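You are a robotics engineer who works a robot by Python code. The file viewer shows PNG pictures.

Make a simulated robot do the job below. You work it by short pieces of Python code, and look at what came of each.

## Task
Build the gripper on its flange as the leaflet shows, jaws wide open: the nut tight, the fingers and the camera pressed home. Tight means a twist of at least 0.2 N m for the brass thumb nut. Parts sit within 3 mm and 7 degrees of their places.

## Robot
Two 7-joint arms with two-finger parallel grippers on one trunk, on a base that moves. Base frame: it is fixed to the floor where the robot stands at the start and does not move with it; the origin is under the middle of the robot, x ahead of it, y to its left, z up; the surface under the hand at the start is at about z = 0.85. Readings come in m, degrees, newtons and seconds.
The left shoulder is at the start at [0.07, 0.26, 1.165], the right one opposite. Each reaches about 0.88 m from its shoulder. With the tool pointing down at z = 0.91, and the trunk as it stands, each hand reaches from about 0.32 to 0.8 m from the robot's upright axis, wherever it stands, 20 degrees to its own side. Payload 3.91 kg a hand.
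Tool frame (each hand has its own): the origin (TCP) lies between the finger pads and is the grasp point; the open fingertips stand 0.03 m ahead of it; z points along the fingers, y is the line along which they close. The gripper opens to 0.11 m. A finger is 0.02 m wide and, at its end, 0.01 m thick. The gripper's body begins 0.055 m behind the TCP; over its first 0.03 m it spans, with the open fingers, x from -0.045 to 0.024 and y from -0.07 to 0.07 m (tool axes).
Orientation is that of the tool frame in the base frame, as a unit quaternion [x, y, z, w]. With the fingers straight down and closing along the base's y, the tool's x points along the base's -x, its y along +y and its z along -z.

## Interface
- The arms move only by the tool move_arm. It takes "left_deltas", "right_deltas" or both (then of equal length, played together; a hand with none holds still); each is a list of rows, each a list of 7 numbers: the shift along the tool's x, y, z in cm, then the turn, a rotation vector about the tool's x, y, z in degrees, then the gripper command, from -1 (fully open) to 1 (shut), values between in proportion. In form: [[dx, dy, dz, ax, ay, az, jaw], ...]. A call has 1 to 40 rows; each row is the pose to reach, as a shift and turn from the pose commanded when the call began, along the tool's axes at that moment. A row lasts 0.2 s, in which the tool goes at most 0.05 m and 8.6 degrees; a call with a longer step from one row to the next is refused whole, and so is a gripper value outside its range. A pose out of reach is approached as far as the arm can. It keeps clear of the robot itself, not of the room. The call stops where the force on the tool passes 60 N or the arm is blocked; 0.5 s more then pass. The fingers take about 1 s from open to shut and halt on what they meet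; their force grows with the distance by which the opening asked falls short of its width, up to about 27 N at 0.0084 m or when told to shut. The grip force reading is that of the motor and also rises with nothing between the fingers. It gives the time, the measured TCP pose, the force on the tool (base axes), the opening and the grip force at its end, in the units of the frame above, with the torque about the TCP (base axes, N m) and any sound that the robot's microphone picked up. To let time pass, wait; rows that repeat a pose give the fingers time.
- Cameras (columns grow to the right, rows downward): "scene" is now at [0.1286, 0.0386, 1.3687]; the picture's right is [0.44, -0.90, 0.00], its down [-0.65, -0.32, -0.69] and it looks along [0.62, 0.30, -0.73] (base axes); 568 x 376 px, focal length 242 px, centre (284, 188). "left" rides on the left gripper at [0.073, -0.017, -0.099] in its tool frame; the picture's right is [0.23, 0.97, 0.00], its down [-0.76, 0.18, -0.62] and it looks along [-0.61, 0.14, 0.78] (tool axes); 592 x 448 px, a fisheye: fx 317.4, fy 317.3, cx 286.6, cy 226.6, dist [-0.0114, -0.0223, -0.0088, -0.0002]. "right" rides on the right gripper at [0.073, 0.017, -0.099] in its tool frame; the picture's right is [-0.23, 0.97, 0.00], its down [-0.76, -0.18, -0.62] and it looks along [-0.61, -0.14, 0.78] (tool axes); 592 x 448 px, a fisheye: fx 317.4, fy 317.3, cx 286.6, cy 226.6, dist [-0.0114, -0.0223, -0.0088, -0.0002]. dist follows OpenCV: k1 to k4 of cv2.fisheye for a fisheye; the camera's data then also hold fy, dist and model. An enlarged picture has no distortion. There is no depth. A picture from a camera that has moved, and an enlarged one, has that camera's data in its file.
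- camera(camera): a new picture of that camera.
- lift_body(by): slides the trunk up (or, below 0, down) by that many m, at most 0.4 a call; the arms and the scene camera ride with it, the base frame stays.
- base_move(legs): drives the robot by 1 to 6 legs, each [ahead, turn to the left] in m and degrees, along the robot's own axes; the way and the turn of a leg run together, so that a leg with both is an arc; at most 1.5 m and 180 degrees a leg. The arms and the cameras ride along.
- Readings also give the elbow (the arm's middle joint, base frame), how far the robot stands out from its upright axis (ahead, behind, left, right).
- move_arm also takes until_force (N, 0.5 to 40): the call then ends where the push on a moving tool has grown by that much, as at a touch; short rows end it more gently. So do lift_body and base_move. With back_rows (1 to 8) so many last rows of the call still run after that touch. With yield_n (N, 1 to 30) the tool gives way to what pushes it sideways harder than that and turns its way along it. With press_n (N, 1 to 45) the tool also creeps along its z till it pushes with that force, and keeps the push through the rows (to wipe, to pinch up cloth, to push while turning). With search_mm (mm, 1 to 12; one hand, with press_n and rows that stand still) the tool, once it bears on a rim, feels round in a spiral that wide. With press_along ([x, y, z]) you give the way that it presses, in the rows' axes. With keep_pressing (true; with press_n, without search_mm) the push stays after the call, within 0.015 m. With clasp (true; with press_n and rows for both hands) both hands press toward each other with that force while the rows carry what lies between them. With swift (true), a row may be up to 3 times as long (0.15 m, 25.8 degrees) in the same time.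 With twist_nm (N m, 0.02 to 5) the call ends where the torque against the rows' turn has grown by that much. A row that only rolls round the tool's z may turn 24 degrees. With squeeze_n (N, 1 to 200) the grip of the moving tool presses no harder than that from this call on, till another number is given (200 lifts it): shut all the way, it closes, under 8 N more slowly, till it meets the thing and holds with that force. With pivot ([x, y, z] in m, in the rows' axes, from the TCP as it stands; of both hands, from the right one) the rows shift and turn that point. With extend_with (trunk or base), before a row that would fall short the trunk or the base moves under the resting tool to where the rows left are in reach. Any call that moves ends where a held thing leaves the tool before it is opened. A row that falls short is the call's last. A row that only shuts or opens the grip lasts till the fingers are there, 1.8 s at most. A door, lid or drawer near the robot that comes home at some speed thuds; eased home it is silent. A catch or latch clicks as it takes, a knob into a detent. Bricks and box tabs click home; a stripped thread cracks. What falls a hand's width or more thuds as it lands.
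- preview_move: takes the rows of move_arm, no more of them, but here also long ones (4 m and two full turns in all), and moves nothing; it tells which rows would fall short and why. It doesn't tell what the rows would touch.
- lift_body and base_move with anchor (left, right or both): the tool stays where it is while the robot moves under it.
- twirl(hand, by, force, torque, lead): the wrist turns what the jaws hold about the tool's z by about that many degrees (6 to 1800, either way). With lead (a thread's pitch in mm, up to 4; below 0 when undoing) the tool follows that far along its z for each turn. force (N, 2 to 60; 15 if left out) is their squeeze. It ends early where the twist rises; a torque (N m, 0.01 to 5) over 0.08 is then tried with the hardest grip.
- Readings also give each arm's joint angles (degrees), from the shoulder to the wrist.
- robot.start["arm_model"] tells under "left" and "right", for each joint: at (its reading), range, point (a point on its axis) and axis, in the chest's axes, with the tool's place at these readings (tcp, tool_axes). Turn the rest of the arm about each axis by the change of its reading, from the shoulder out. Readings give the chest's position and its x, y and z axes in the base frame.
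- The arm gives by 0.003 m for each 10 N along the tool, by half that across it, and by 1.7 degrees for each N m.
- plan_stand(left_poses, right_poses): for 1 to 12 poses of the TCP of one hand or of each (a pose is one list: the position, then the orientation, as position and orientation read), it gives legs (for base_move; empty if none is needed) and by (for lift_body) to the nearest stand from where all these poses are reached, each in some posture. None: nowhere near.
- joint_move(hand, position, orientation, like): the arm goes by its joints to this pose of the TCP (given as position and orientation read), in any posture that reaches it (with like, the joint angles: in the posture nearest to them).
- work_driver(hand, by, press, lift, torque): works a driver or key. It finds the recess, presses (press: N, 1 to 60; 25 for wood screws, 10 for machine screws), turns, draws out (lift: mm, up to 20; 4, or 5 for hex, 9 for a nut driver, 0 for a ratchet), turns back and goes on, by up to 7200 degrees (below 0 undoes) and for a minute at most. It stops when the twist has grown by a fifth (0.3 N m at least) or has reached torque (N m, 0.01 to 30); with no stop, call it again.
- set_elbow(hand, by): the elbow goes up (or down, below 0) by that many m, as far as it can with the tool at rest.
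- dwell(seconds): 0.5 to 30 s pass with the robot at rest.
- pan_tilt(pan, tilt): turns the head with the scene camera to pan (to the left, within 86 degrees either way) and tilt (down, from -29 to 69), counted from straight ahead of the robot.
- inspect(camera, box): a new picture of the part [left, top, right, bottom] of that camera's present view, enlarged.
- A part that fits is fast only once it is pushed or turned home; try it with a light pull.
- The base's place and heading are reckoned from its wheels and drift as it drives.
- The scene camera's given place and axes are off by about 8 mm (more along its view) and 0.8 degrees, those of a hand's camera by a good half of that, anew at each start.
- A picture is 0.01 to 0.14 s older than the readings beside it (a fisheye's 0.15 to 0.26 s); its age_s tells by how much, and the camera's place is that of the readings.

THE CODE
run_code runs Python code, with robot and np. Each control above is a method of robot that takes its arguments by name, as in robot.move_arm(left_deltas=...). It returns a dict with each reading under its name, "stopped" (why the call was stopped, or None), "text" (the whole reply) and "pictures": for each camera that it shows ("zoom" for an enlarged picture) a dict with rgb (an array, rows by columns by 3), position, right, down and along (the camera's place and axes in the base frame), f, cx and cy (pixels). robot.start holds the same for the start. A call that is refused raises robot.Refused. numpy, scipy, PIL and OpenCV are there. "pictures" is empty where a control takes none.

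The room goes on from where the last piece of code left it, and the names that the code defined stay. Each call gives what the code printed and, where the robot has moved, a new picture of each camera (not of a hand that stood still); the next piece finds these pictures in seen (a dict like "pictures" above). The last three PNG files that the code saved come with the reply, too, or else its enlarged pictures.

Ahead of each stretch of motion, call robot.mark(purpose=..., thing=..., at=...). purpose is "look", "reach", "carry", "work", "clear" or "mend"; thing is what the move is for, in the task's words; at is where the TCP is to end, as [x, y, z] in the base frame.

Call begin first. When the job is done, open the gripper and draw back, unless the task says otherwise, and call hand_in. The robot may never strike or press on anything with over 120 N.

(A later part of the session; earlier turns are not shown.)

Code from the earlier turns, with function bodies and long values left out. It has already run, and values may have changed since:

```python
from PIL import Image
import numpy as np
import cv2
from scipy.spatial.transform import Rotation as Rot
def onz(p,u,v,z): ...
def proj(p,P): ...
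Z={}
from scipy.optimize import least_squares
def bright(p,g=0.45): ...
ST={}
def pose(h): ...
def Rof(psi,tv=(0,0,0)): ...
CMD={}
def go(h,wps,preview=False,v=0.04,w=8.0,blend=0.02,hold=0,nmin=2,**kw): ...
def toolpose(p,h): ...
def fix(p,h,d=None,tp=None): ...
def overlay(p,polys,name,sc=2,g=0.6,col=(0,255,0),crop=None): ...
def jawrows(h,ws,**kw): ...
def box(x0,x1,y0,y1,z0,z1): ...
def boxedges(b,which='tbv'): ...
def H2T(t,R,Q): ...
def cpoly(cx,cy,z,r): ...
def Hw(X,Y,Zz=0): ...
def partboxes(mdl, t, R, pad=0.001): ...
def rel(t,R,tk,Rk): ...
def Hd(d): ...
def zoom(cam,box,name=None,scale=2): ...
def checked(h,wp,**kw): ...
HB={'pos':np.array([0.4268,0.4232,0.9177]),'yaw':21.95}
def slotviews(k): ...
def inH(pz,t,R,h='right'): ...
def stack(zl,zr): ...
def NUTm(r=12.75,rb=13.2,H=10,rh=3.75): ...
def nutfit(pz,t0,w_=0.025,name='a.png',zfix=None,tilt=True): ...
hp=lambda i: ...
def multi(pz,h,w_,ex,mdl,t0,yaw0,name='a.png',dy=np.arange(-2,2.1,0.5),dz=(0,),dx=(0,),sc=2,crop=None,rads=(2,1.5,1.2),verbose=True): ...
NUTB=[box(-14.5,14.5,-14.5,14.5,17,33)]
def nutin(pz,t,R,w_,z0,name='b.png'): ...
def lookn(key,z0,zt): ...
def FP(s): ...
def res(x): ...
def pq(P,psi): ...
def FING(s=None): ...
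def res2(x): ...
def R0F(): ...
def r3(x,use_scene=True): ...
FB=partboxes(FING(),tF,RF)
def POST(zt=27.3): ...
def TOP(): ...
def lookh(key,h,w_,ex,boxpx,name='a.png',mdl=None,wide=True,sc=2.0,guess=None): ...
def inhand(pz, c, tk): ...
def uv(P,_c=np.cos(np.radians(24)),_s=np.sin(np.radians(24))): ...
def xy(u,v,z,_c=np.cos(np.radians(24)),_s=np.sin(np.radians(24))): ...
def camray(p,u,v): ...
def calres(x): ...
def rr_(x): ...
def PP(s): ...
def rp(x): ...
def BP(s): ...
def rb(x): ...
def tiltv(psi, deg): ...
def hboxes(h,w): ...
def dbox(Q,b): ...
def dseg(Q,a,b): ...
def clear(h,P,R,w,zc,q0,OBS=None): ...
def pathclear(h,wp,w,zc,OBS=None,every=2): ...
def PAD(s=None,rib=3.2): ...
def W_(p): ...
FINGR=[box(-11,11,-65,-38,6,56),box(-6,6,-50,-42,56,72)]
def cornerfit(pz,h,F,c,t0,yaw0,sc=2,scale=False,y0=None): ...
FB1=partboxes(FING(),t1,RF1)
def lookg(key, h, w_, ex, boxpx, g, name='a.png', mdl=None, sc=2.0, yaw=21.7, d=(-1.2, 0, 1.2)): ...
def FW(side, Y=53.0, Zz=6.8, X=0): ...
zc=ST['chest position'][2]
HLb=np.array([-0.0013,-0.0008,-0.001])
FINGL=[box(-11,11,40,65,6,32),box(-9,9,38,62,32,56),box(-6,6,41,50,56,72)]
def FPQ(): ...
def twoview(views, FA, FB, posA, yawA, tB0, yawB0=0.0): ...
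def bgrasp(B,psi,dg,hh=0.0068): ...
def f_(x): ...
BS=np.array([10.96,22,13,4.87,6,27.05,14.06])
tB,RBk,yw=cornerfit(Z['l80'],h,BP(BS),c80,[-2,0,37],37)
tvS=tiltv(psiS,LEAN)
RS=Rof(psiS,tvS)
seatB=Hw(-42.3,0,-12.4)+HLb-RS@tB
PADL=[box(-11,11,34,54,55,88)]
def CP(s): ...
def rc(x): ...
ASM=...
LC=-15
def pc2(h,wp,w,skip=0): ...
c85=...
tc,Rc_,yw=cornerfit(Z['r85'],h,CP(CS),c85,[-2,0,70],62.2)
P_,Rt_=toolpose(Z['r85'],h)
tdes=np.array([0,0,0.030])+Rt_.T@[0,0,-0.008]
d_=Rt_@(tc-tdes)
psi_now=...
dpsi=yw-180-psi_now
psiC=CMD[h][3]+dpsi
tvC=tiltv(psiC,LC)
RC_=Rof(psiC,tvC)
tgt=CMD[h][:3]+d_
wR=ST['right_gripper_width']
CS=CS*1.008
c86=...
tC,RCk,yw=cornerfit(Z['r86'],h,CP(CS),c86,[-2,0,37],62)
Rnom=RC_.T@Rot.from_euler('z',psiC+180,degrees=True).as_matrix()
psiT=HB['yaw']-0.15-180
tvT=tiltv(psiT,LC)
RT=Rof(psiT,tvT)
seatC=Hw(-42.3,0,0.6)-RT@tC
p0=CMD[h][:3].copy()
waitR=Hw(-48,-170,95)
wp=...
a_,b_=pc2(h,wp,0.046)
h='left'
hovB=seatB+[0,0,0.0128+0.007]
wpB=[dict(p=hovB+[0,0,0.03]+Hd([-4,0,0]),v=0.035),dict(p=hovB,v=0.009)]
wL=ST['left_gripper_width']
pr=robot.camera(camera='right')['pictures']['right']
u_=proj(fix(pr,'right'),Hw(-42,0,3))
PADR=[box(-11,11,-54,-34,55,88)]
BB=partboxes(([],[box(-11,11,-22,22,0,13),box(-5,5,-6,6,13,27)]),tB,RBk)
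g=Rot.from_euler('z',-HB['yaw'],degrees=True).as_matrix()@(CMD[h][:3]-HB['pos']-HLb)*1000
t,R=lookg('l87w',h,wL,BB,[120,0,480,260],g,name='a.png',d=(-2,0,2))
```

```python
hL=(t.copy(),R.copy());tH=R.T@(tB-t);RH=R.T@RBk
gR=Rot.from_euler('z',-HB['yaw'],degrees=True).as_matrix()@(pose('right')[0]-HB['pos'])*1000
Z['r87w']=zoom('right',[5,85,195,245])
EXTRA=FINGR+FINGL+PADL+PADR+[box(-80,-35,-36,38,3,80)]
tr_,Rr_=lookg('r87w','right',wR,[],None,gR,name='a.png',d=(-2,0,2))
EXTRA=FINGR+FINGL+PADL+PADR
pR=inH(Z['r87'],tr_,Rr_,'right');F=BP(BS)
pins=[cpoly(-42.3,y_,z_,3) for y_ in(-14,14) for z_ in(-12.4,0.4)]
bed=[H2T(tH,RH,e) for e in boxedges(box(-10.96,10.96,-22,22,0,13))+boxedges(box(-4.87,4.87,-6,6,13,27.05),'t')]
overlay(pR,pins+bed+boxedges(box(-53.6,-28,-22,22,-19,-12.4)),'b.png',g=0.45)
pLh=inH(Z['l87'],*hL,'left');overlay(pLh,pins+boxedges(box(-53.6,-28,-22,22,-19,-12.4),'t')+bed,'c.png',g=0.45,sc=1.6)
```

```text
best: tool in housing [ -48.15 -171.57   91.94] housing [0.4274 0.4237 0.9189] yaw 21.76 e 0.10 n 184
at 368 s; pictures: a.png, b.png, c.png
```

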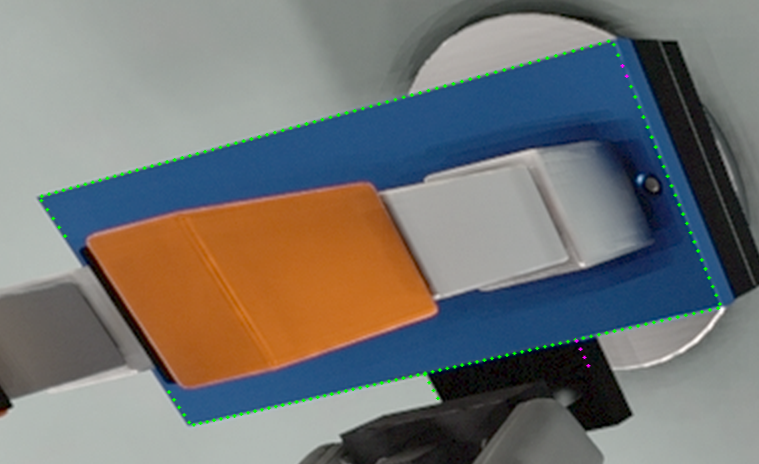

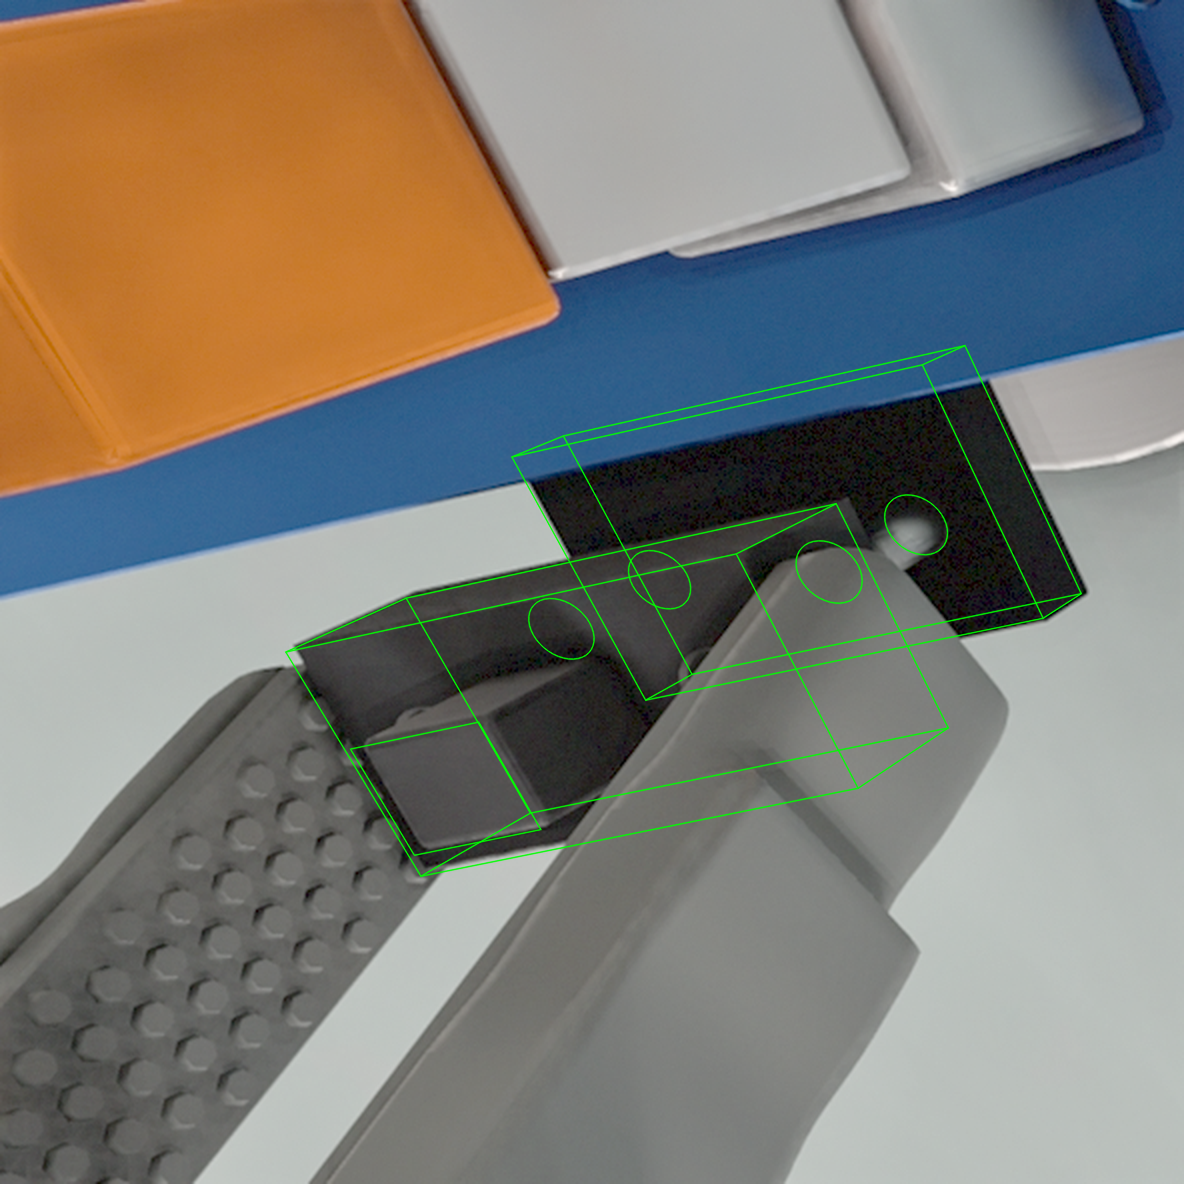

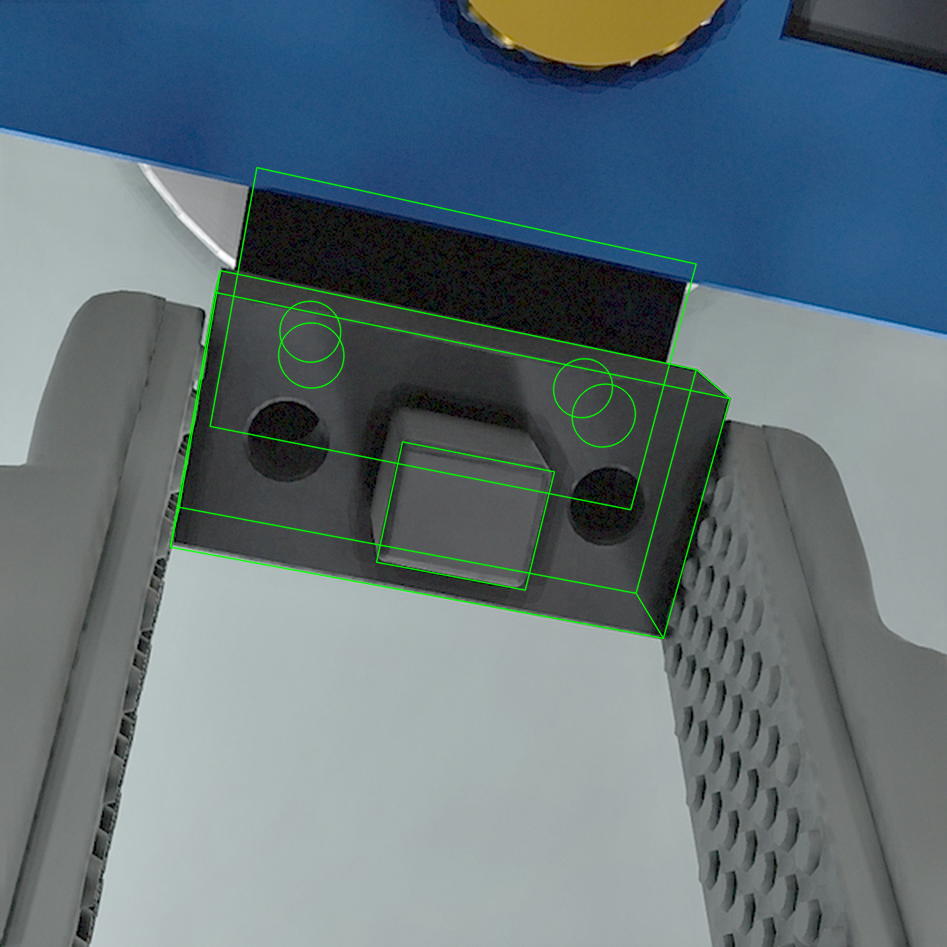

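```python
EXTRA=[]
views=[]
for key,hh,w0,ex,g in (('r62','right',0.0167,FB,[0.42,-51.46,63.47]),('l73','left',0.0174,FB1,[2.16,54.95,92.93]),('r73','right',0.0185,[],[-10.26,-176.3,121.37]),('r51','right',0.0252,NUTB,[1.13,0.55,38.6])):
    EXTRA=FINGR if key in('l73','r73') else []
    t_,R_=lookg(key,hh,w0,ex,None,g,name=None,d=(-0.5,0.5),yaw=20.5 if key=='r51' else 21.7);views.append(inH(Z[key],t_,R_,hh))
EXTRA=FINGR+FINGL+PADL+PADR
tiles=[]
for p in views:
    row=[]
    for y_ in (14,-14):
        c_=proj(p,np.array([-42.3,y_,0.4])/1000);k=6;im=bright(p,0.6);M=np.array([[k,0,150-k*(c_[0]-0.5)-0.5],[0,k,150-k*(c_[1]-0.5)-0.5]])
        im=cv2.warpAffine(np.ascontiguousarray(im),M,(300,300),flags=cv2.INTER_CUBIC)
        for z_,rr in((0.4,2.5),(-12.4,2.5)):
            U_=(proj(p,cpoly(-42.3,y_,z_,rr))-c_)*k+149.5;cv2.polylines(im,[np.round(U_*16).astype(np.int32)],False,(0,255,0),1,cv2.LINE_AA,4)
        row.append(im)
    tiles.append(np.concatenate(row,0))
Image.fromarray(np.concatenate(tiles,1)).save('a.png')
```

```text
best: tool in housing [  0.42 -51.46  63.47] housing [0.4266 0.4233 0.9176] yaw 21.71 e 0.45 n 213
best: tool in housing [ 2.16 54.95 92.93] housing [0.4255 0.4218 0.9155] yaw 21.71 e 0.43 n 128
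best: tool in housing [ -10.28 -176.29  121.36] housing [0.4283 0.4226 0.9191] yaw 21.87 e 0.33 n 253
best: tool in housing [ 1.    0.69 38.96] housing [0.4264 0.4219 0.9193] yaw 20.50 e 0.24 n 236
at 368 s; pictures: a.png
```

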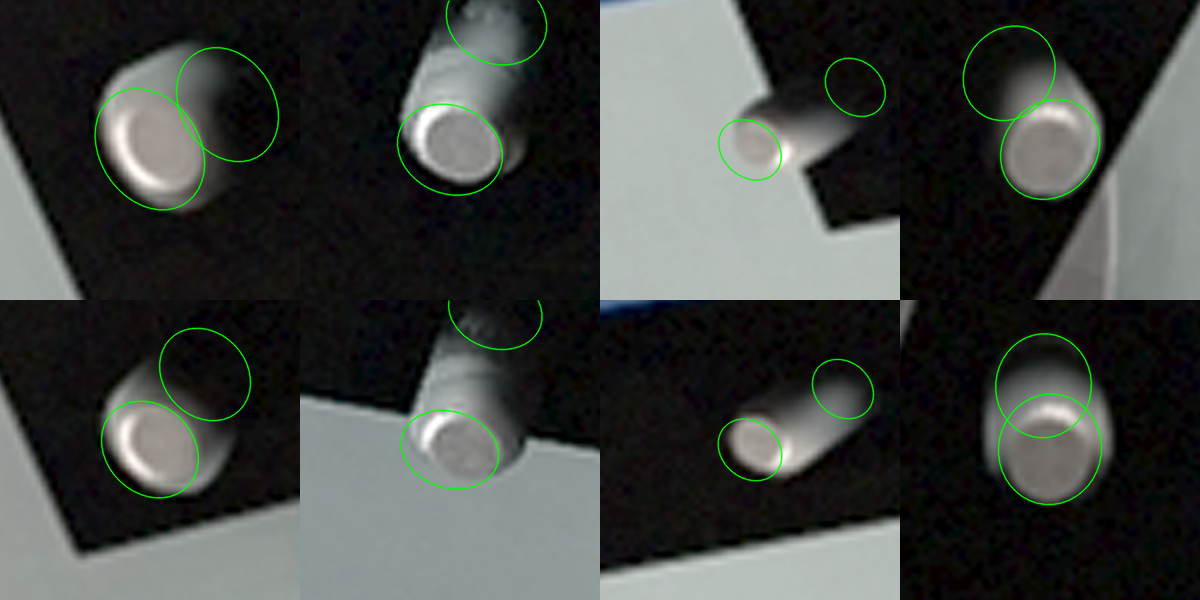

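```python
h='left';p0=CMD[h][:3].copy();cx_,cy_=4.3,-1.15
go(h,[dict(p=p0+Hd([cx_,cy_,-1.0]),v=0.002),dict(p=p0+Hd([cx_,cy_,-8]),v=0.0013),dict(p=p0+Hd([cx_,cy_,-22]),v=0.002)],blend=0.001,until_force=5)
CMD[h][4:7]=tvS;dd=(CMD[h][:3]-p0)*1000;print(dd)
t,R=lookg('l88w',h,wL,BB,[120,0,480,260],[-56.9+cx_,1.13+cy_,40.2+dd[2]+1],name='a.png',d=(-2,0,2));pp,_=rel(t,R,tB,RBk)
Z['l88']=zoom('left',[215,115,375,275]);Image.fromarray(bright(Z['l88'],0.45)).resize((888,888),Image.LANCZOS).save('c.png')
Z['r88']=zoom('right',[u_[0]-45,u_[1]-45,u_[0]+45,u_[1]+45]);Image.fromarray(bright(Z['r88'],0.45)).resize((888,888),Image.LANCZOS).save('b.png')
```

```text
[synced] stopped: stopped in row 15 (left hand): the force on the tool changed by as much as was asked; the commanded pose now lies on the row's line, as far along as the tool got
left p [0.3792 0.4038 0.9433] psi -158.15 tilt [  7.13 -17.49] F [0.7, -0.2, 0.5] T [-0.02, -0.01, 0.01] w 0.0429 gf 21.0 q [81, -11, -127, 110, -69, -37, 30] t 371.1
   > left joints allow a turn about the tool's z of: [210.0, -140.0]
   > stopped in row 15 (left hand): the force on the tool changed by as much as was asked; the commanded pose now lies on the row's line, as far along as the tool got
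[  2.3066   1.1962 -17.0926]
best: tool in housing [-52.37   0.31  24.75] housing [0.4271 0.4239 0.9183] yaw 22.12 e 0.33 n 196
part in housing mm [-42.24   0.52 -11.56] rpy [0.2  0.11 0.1 ]
at 371 s; pictures: scene, left, a.png, c.png, b.png
```

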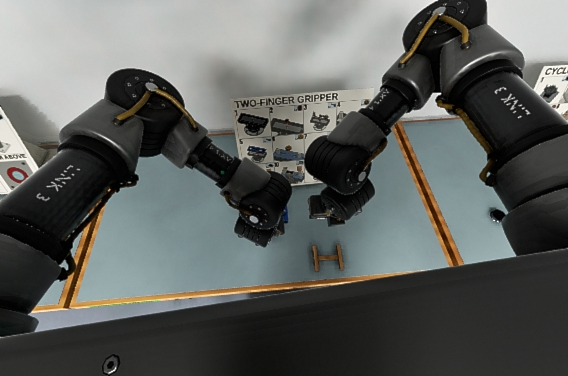

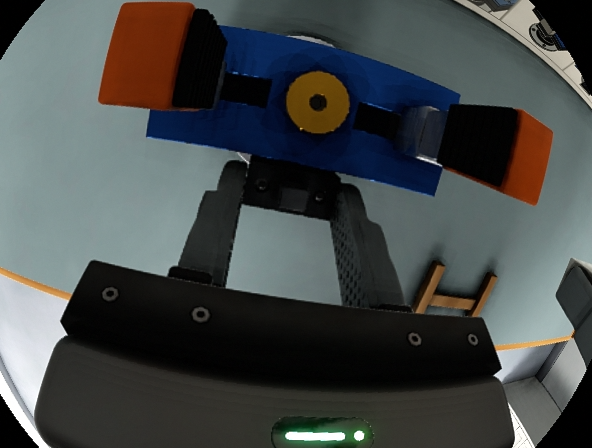

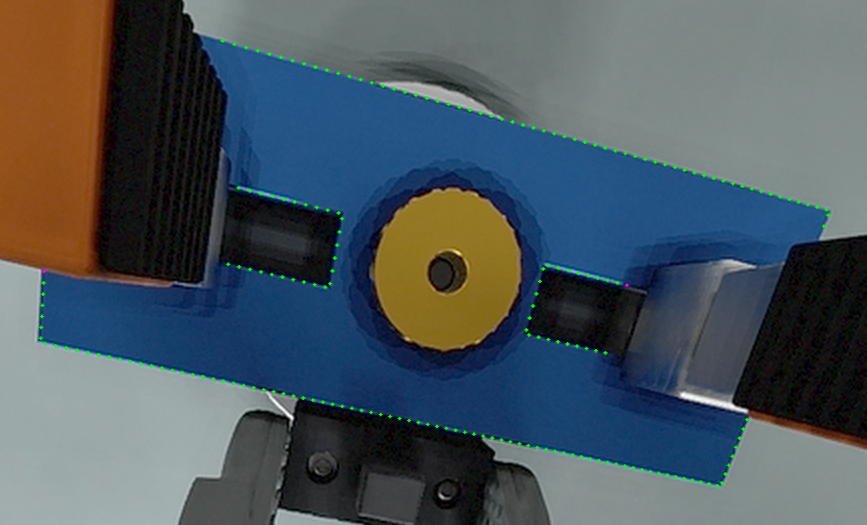

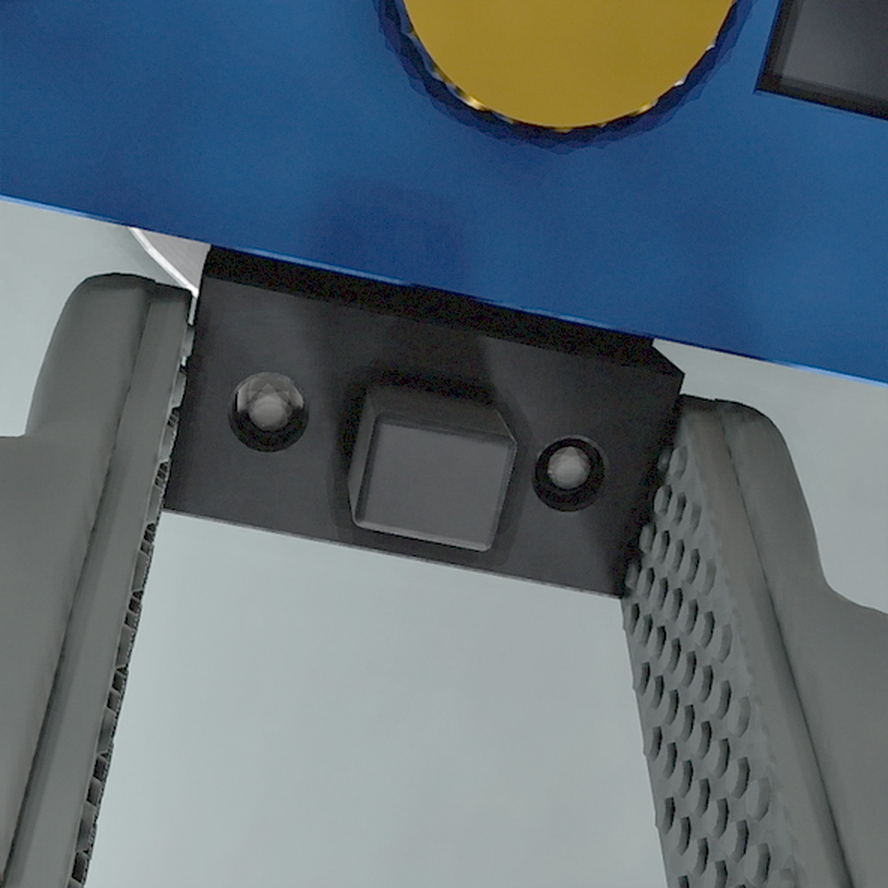

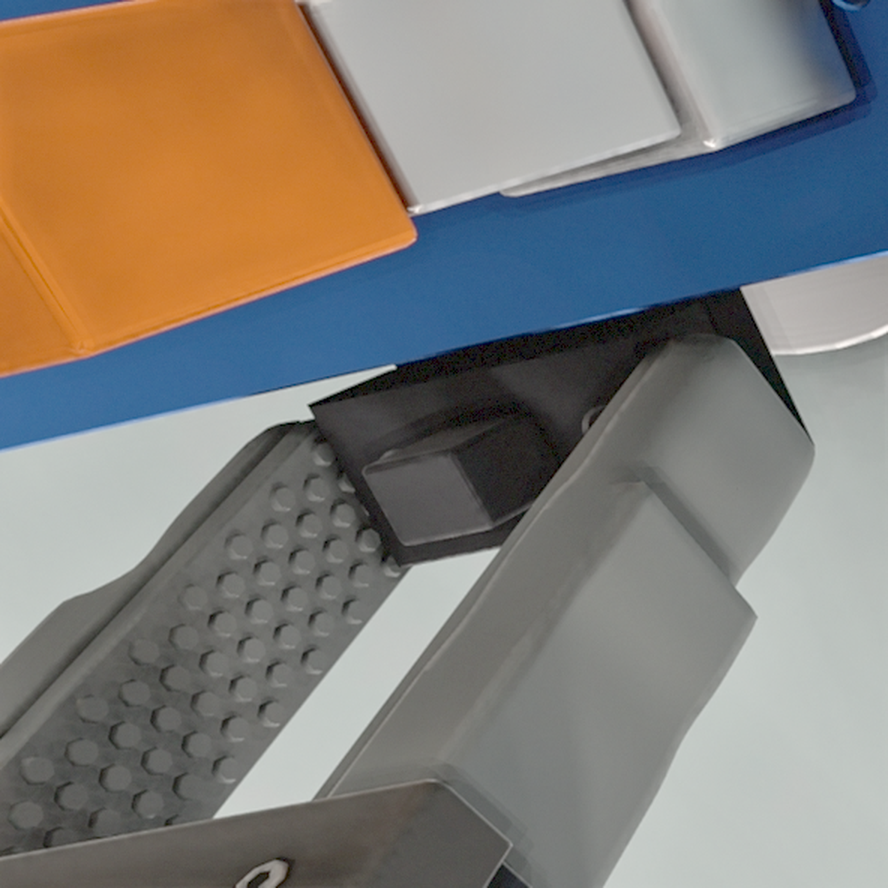

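```python
p0=CMD[h][:3].copy();restL=Hw(-52,175,95)
wp=[dict(p=p0-0.048*RS[:,2],v=0.018),dict(p=Hw(-62,60,88),v=0.04),dict(p=restL,v=0.04)]
a_,b_=pc2(h,wp,0.058,skip=2);assert b_>12
robot.mark(purpose='clear',thing='camera bracket',at=restL.tolist())
jawrows(h,[0.058])
checked(h,wp)
Z['s89']=zoom('scene',[228,190,300,243],'b.png',2)
Z['r89']=zoom('right',[u_[0]-45,u_[1]-45,u_[0]+45,u_[1]+45]);Image.fromarray(bright(Z['r89'],0.45)).resize((1184,1184),Image.LANCZOS).save('a.png')
```

```text
9 rows; every row is in reach
leaflet [173, 185, 196, 203, 206, 206, 204, 207, 211] 
assembly [6, 21, 34, 33, 31, 28, 34, 61, 77]
left p [0.3794 0.4039 0.9431] psi -158.15 tilt [  7.13 -17.49] F [0.3, 0.1, 1.0] T [0.0, -0.02, 0.05] w 0.0581 gf 0.1 q [81, -11, -127, 110, -69, -37, 30] t 371.6
   > left joints allow a turn about the tool's z of: [210.0, -140.0]
cmd [   0.3132    0.5661    1.0127 -158.1544    7.056   -17.6412   -0.    ] read-cmd mm [-1.5  0.7  1.6]
left p [0.3117 0.5668 1.0143] psi -158.15 tilt [  7.13 -17.49] F [-0.7, 0.0, 0.6] T [0.0, 0.04, 0.0] w 0.0581 gf 0.0 q [92, 16, -131, 136, -66, -44, 22] t 373.9
   > left joints allow a turn about the tool's z of: [190.0, -150.0]
at 374 s; pictures: scene, left, b.png, a.png
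```

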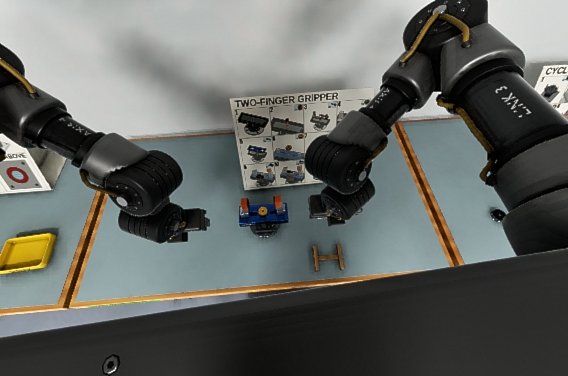

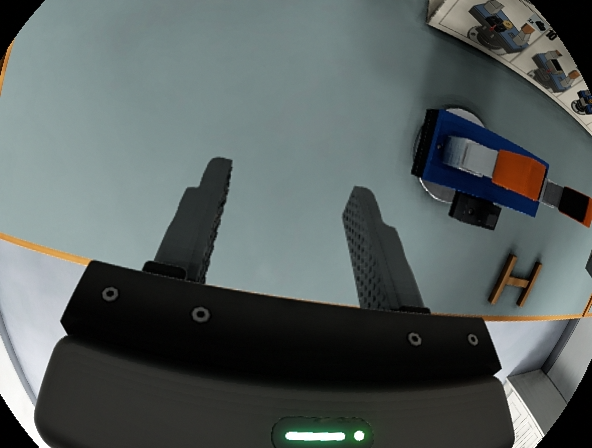

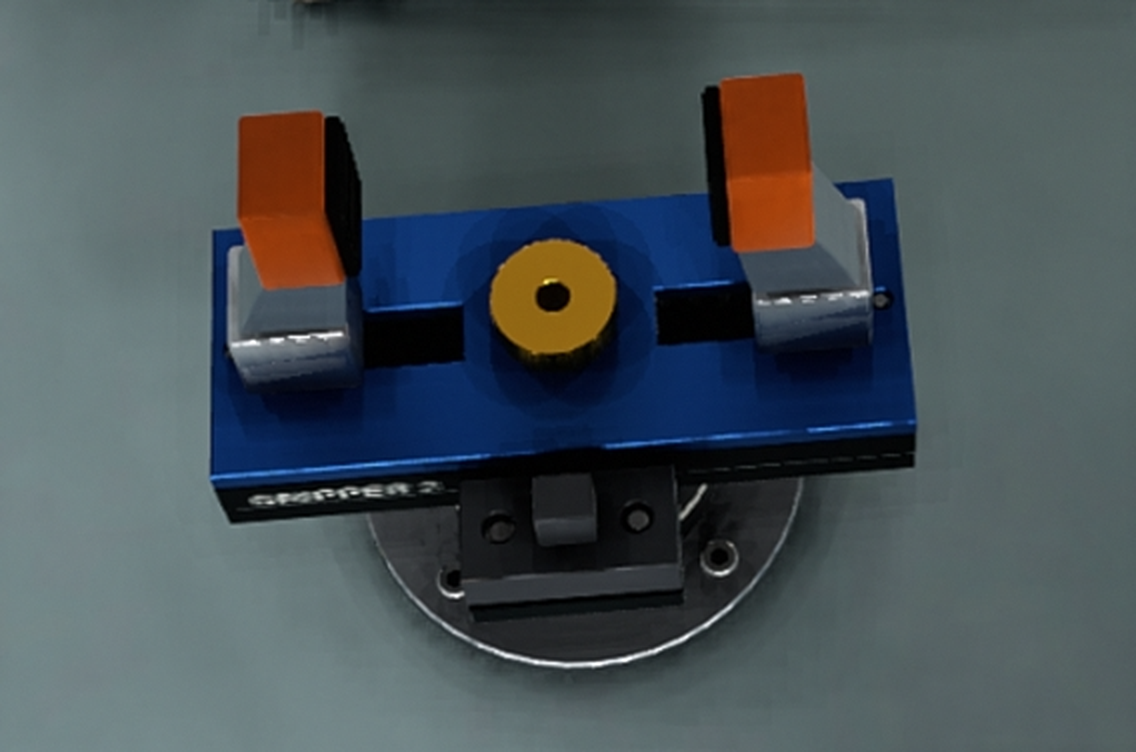

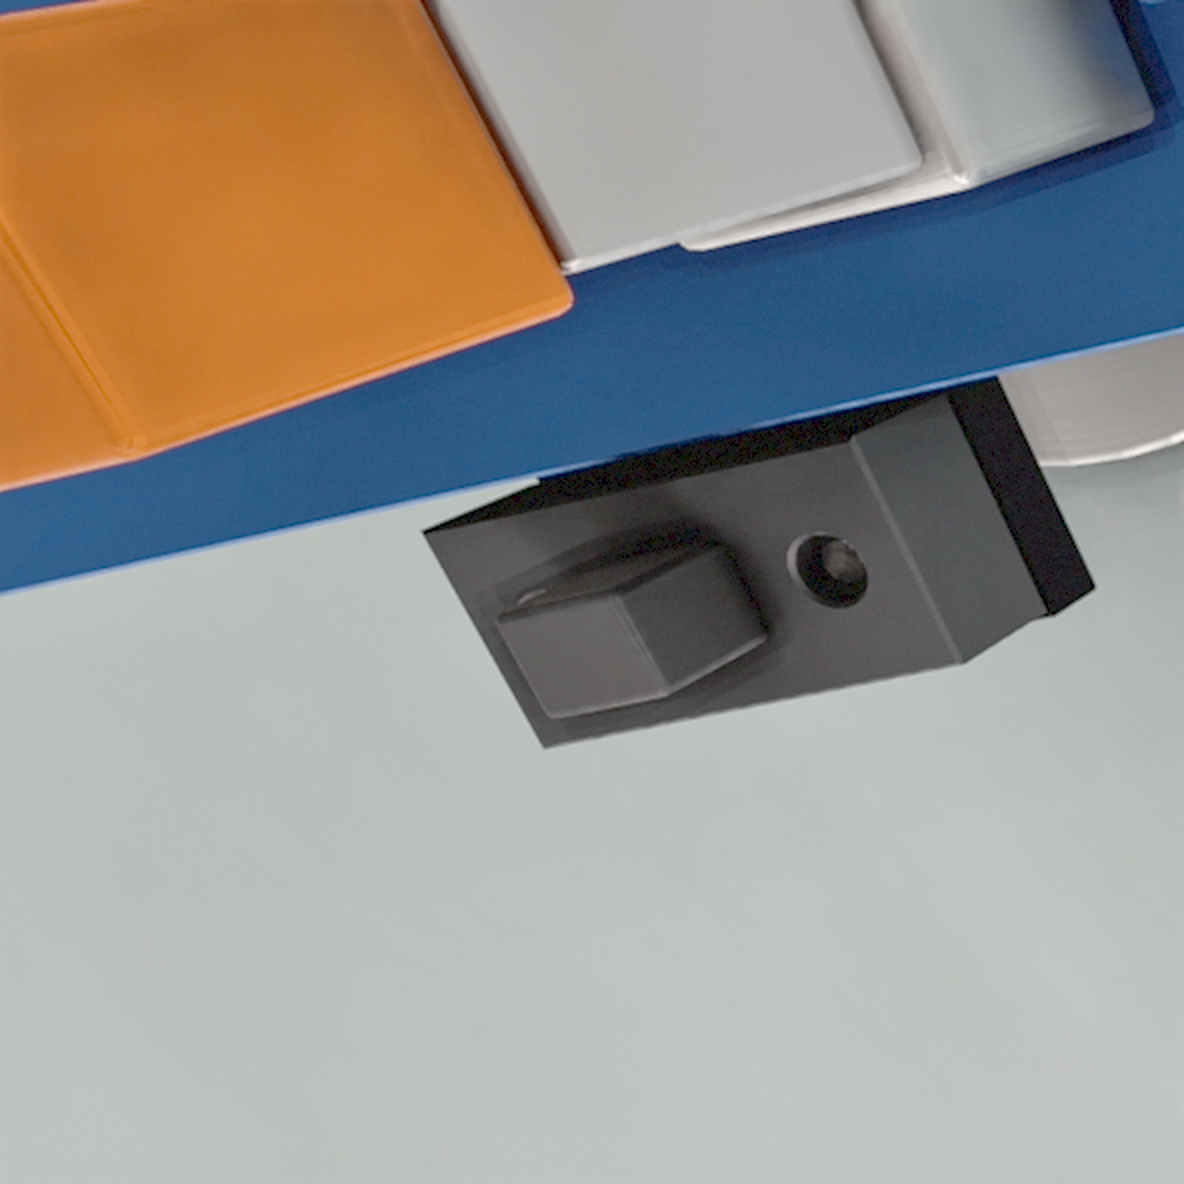

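```python
h='right'
Z['r89w']=zoom('right',[5,85,195,245])
EXTRA=FINGR+FINGL+PADL+PADR+[box(-53.3,-31.3,-22,22,-12.4,0.6),box(-47.2,-37.4,-6,6,0,14.7)]
tr_,Rr_=lookg('r89w','right',wR,[],None,[-48.15,-171.57,91.94],name=None,d=(-1.5,0,1.5))
pR=inH(Z['r89'],tr_,Rr_,'right');F=BP(BS)
c89=dict(Tpp=(422,531),Tmp=(544,749),Tmm=(962,663),Tpm=(851,440),Bpm=(945,394),Bmm=(1047,612),Ppp=(493,615),Ppm=(620,592),Pmm=(668,696),Pmp=(548,719),Hm=(828,570))
s7=least_squares(lambda x:np.concatenate([proj(pR,np.r_[x[:2],-12.4]/1000+Rot.from_euler('z',x[2],degrees=True).as_matrix()@F[k])*2-np.array(v) for k,v in c89.items()]),[-42,0,0]);print('bracket in housing',np.round(s7.x,2),np.std(s7.fun))
off=CMD[h][:3]-Hw(*(-Rr_.T@tr_*1000));print('cmd minus seen',off*1000)
hovC=Hw(s7.x[0],s7.x[1],14.7+7)-RT@tC+off*[0.5,0.5,1]
wp=[dict(p=hovC+[0,0,0.022],v=0.035),dict(p=hovC,v=0.008)]
a_,b_=pc2(h,wp,0.046);assert b_>10
robot.mark(purpose='carry',thing='camera',at=(hovC-[0,0,0.021]).tolist())
checked(h,wp,hold=1)
CB=partboxes(([],[box(-11.5,11.5,-23,23,0,26)]),tC,RCk)
g=Rot.from_euler('z',-HB['yaw'],degrees=True).as_matrix()@(CMD[h][:3]-HB['pos']-off*[0.5,0.5,1])*1000
t,R=lookg('r90w',h,wR,CB,[110,0,470,260],g,name='a.png',d=(-2,0,2));pp,_=rel(t,R,tC,RCk)
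Z['r90']=zoom('right',[215,115,375,275],'b.png',2)
pl=robot.camera(camera='left')['pictures']['left'];ul=proj(fix(pl,'left'),Hw(-42,0,15));print(ul)
Z['l90']=zoom('left',[ul[0]-45,ul[1]-45,ul[0]+45,ul[1]+45]);Image.fromarray(bright(Z['l90'],0.45)).resize((1184,1184),Image.LANCZOS).save('c.png')
```

```text
best: tool in housing [ -48.34 -170.57   91.96] housing [0.4279 0.423  0.9189] yaw 21.73 e 0.16 n 196
bracket in housing [-42.25   0.56  -0.34] 2.129635419965667
cmd minus seen [0.1002 0.6593 3.0393]
9 rows; every row is in reach
leaflet [204, 202, 201, 199, 197, 194, 191, 187, 185] 
assembly [61, 32, 19, 20, 20, 19, 21, 22, 24]
cmd [   0.3803    0.4055    0.9807 -158.2       5.5705  -13.9273   -0.    ] read-cmd mm [-1.   0.6 -1.4]
right p [0.3793 0.4061 0.9793] psi -158.15 tilt [  5.47 -13.8 ] F [0.4, -0.2, -0.1] T [0.04, -0.02, -0.01] w 0.0455 gf 26.7 q [85, -14, -121, 108, -71, -26, 37] t 376.1
   > right joints allow a turn about the tool's z of: [130.0, -210.0]
best: tool in housing [-49.67   1.4   63.25] housing [0.4269 0.4229 0.9171] yaw 21.74 e 0.18 n 182
part in housing mm [-42.18   1.24  24.95] rpy [-0.51  0.39  0.11]
[491.0272 222.037 ]
at 376 s; pictures: scene, right, a.png, b.png, c.png
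```

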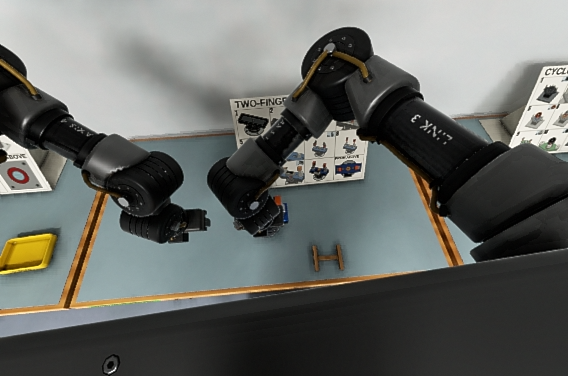

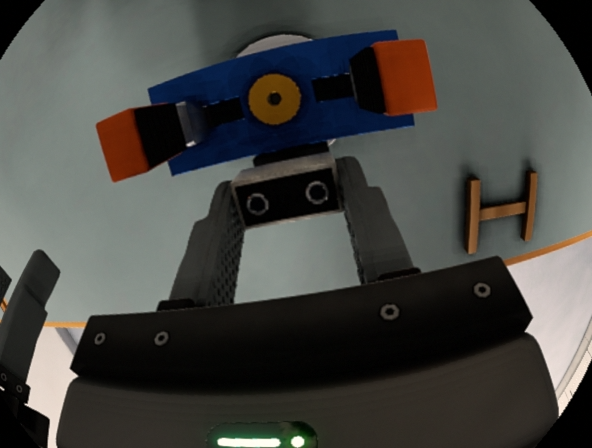

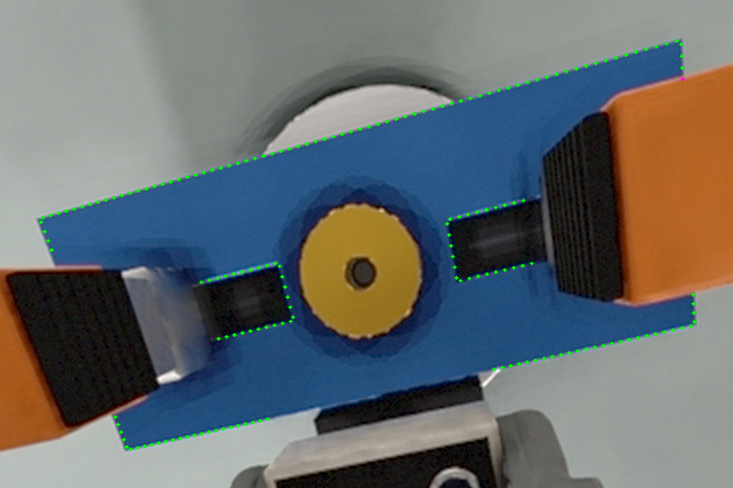

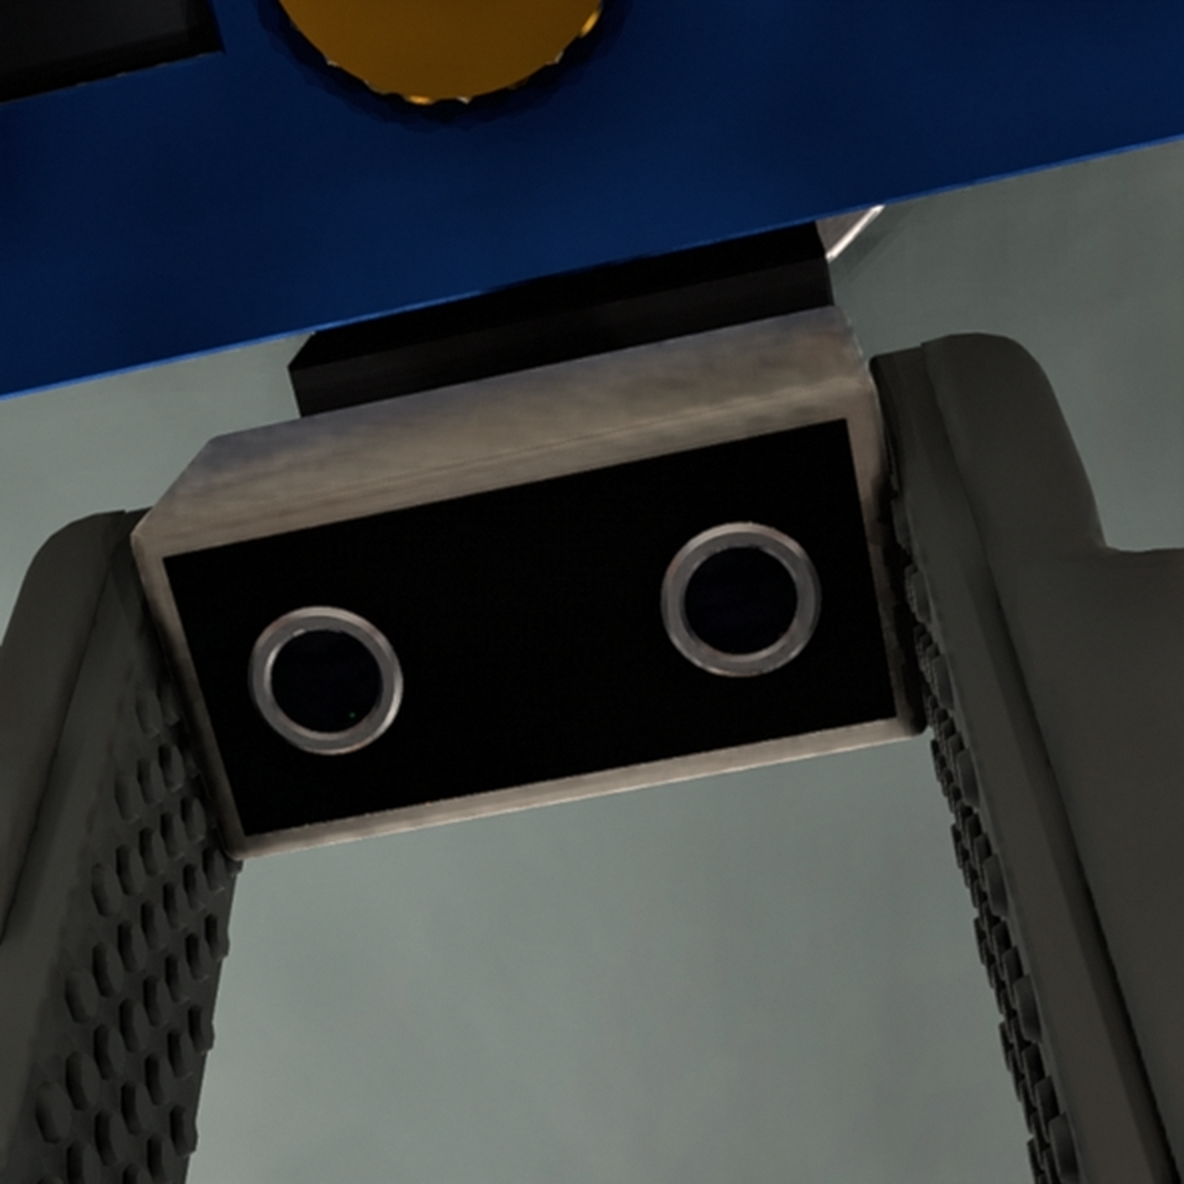

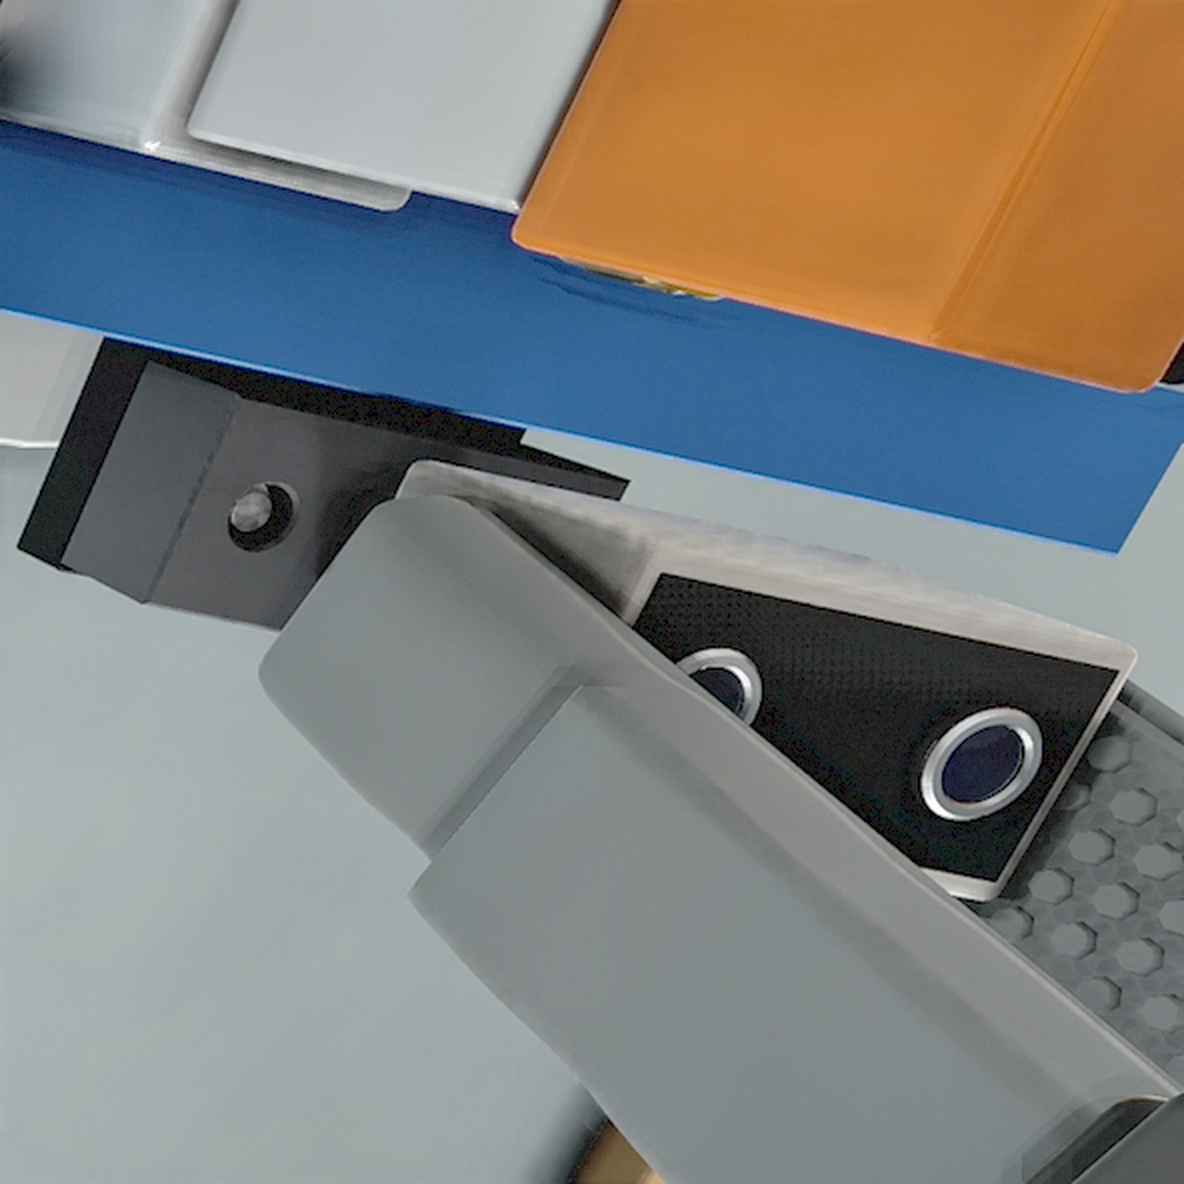

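```python
vR=(fix(Z['r90'],'right'),2,dict(Tpp=(288,369),Tpm=(826,259)),dict(Kpp=(163,557),Kpm=(847,418),Kmm=(896,716),Kmp=(245,836),Tpp=(127,533),Tmp=(231,865),Bpp=(210,437),Bpm=(843,303),Lp=(326,680),Lm=(741.5,599.5)))
vL=(fix(Z['l90'],'left'),2,dict(Bpp=(149,361),Tpp=(240,395),Tmp=(146,604),Bmp=(59,567),Tpm=(631,482),Hp=(262,516)),dict(Bpp=(414,458),Kpp=(661,573),Kpm=(1119,671),Kmm=(996,880),Tpm=(1139,647),Tmm=(995,903),Lm=(981,764)))
x=twoview([vL,vR],BP(BS),CP(CS),Hw(-42.25,0.5,-12.4),21.7,[0,0,37])
pH=inH(Z['r90'],t,R,'right');print('bracket corners in housing',[np.round(onz(pH,a/2,b/2,0.0006)*1000,2) for a,b in((288,369),(826,259))])
```

```text
B in A [ 0.31  0.76 37.28  0.61] sd [0.1  0.13 0.25 0.24] cams [ 0.9 -0.5 -0.8  0.1 -0.3 -0.1 -0.9 -0.7] rms 2.31
bracket corners in housing [array([-31.5 ,  22.71,   0.6 ]), array([-32.02, -21.67,   0.6 ])]
at 376 s; pictures: none, as the robot has not moved
```

```python
p0=CMD[h][:3].copy();psiT=CMD[h][3]-0.5;tvT=tiltv(psiT,LC+0.2)
robot.mark(purpose='work',thing='camera',at=(p0+Hd([-0.3,-0.7,-24.3])).tolist())
go(h,[dict(p=p0+Hd([-0.3,-0.8,-7]),psi=psiT,tilt=tvT,v=0.003),dict(p=p0+Hd([-0.3,-0.8,-13]),v=0.0015),dict(p=p0+Hd([-0.3,-0.8,-32]),v=0.0022)],blend=0.001,until_force=10)
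CMD[h][4:7]=tvT;dd=(CMD[h][:3]-p0)*1000;print(dd)
t,R=lookg('r91w',h,wR,CB,[110,0,470,260],[-49.97,0.6,63.25+dd[2]-0.5],name='a.png',d=(-2,0,2));pp,_=rel(t,R,tC,RCk)
Z['r91']=zoom('right',[215,115,375,275],'b.png',1.5)
Z['l91']=zoom('left',[ul[0]-45,ul[1]-45,ul[0]+45,ul[1]+45]);Image.fromarray(bright(Z['l91'],0.45)).resize((888,888),Image.LANCZOS).save('c.png')
```

```text
[synced] stopped: stopped in row 14 (right hand): the force on the tool changed by as much as was asked; the commanded pose now lies on the row's line, as far along as the tool got
right p [0.3805 0.4039 0.9581] psi -158.49 tilt [  5.68 -13.89] F [2.9, 1.5, 0.4] T [0.04, -0.08, -0.01] w 0.0455 gf 26.1 q [83, -14, -123, 106, -70, -28, 35] t 379.3
   > right joints allow a turn about the tool's z of: [140.0, -210.0]
   > heard: snap
   > stopped in row 14 (right hand): the force on the tool changed by as much as was asked; the commanded pose now lies on the row's line, as far along as the tool got
[  0.1826  -1.6257 -22.6021]
best: tool in housing [-50.16  -0.11  39.38] housing [0.4284 0.4231 0.9188] yaw 21.69 e 0.21 n 182
part in housing mm [-42.57  -0.19   1.11] rpy [-0.28  0.24 -0.39]
at 379 s; pictures: scene, right, a.png, b.png, c.png
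```

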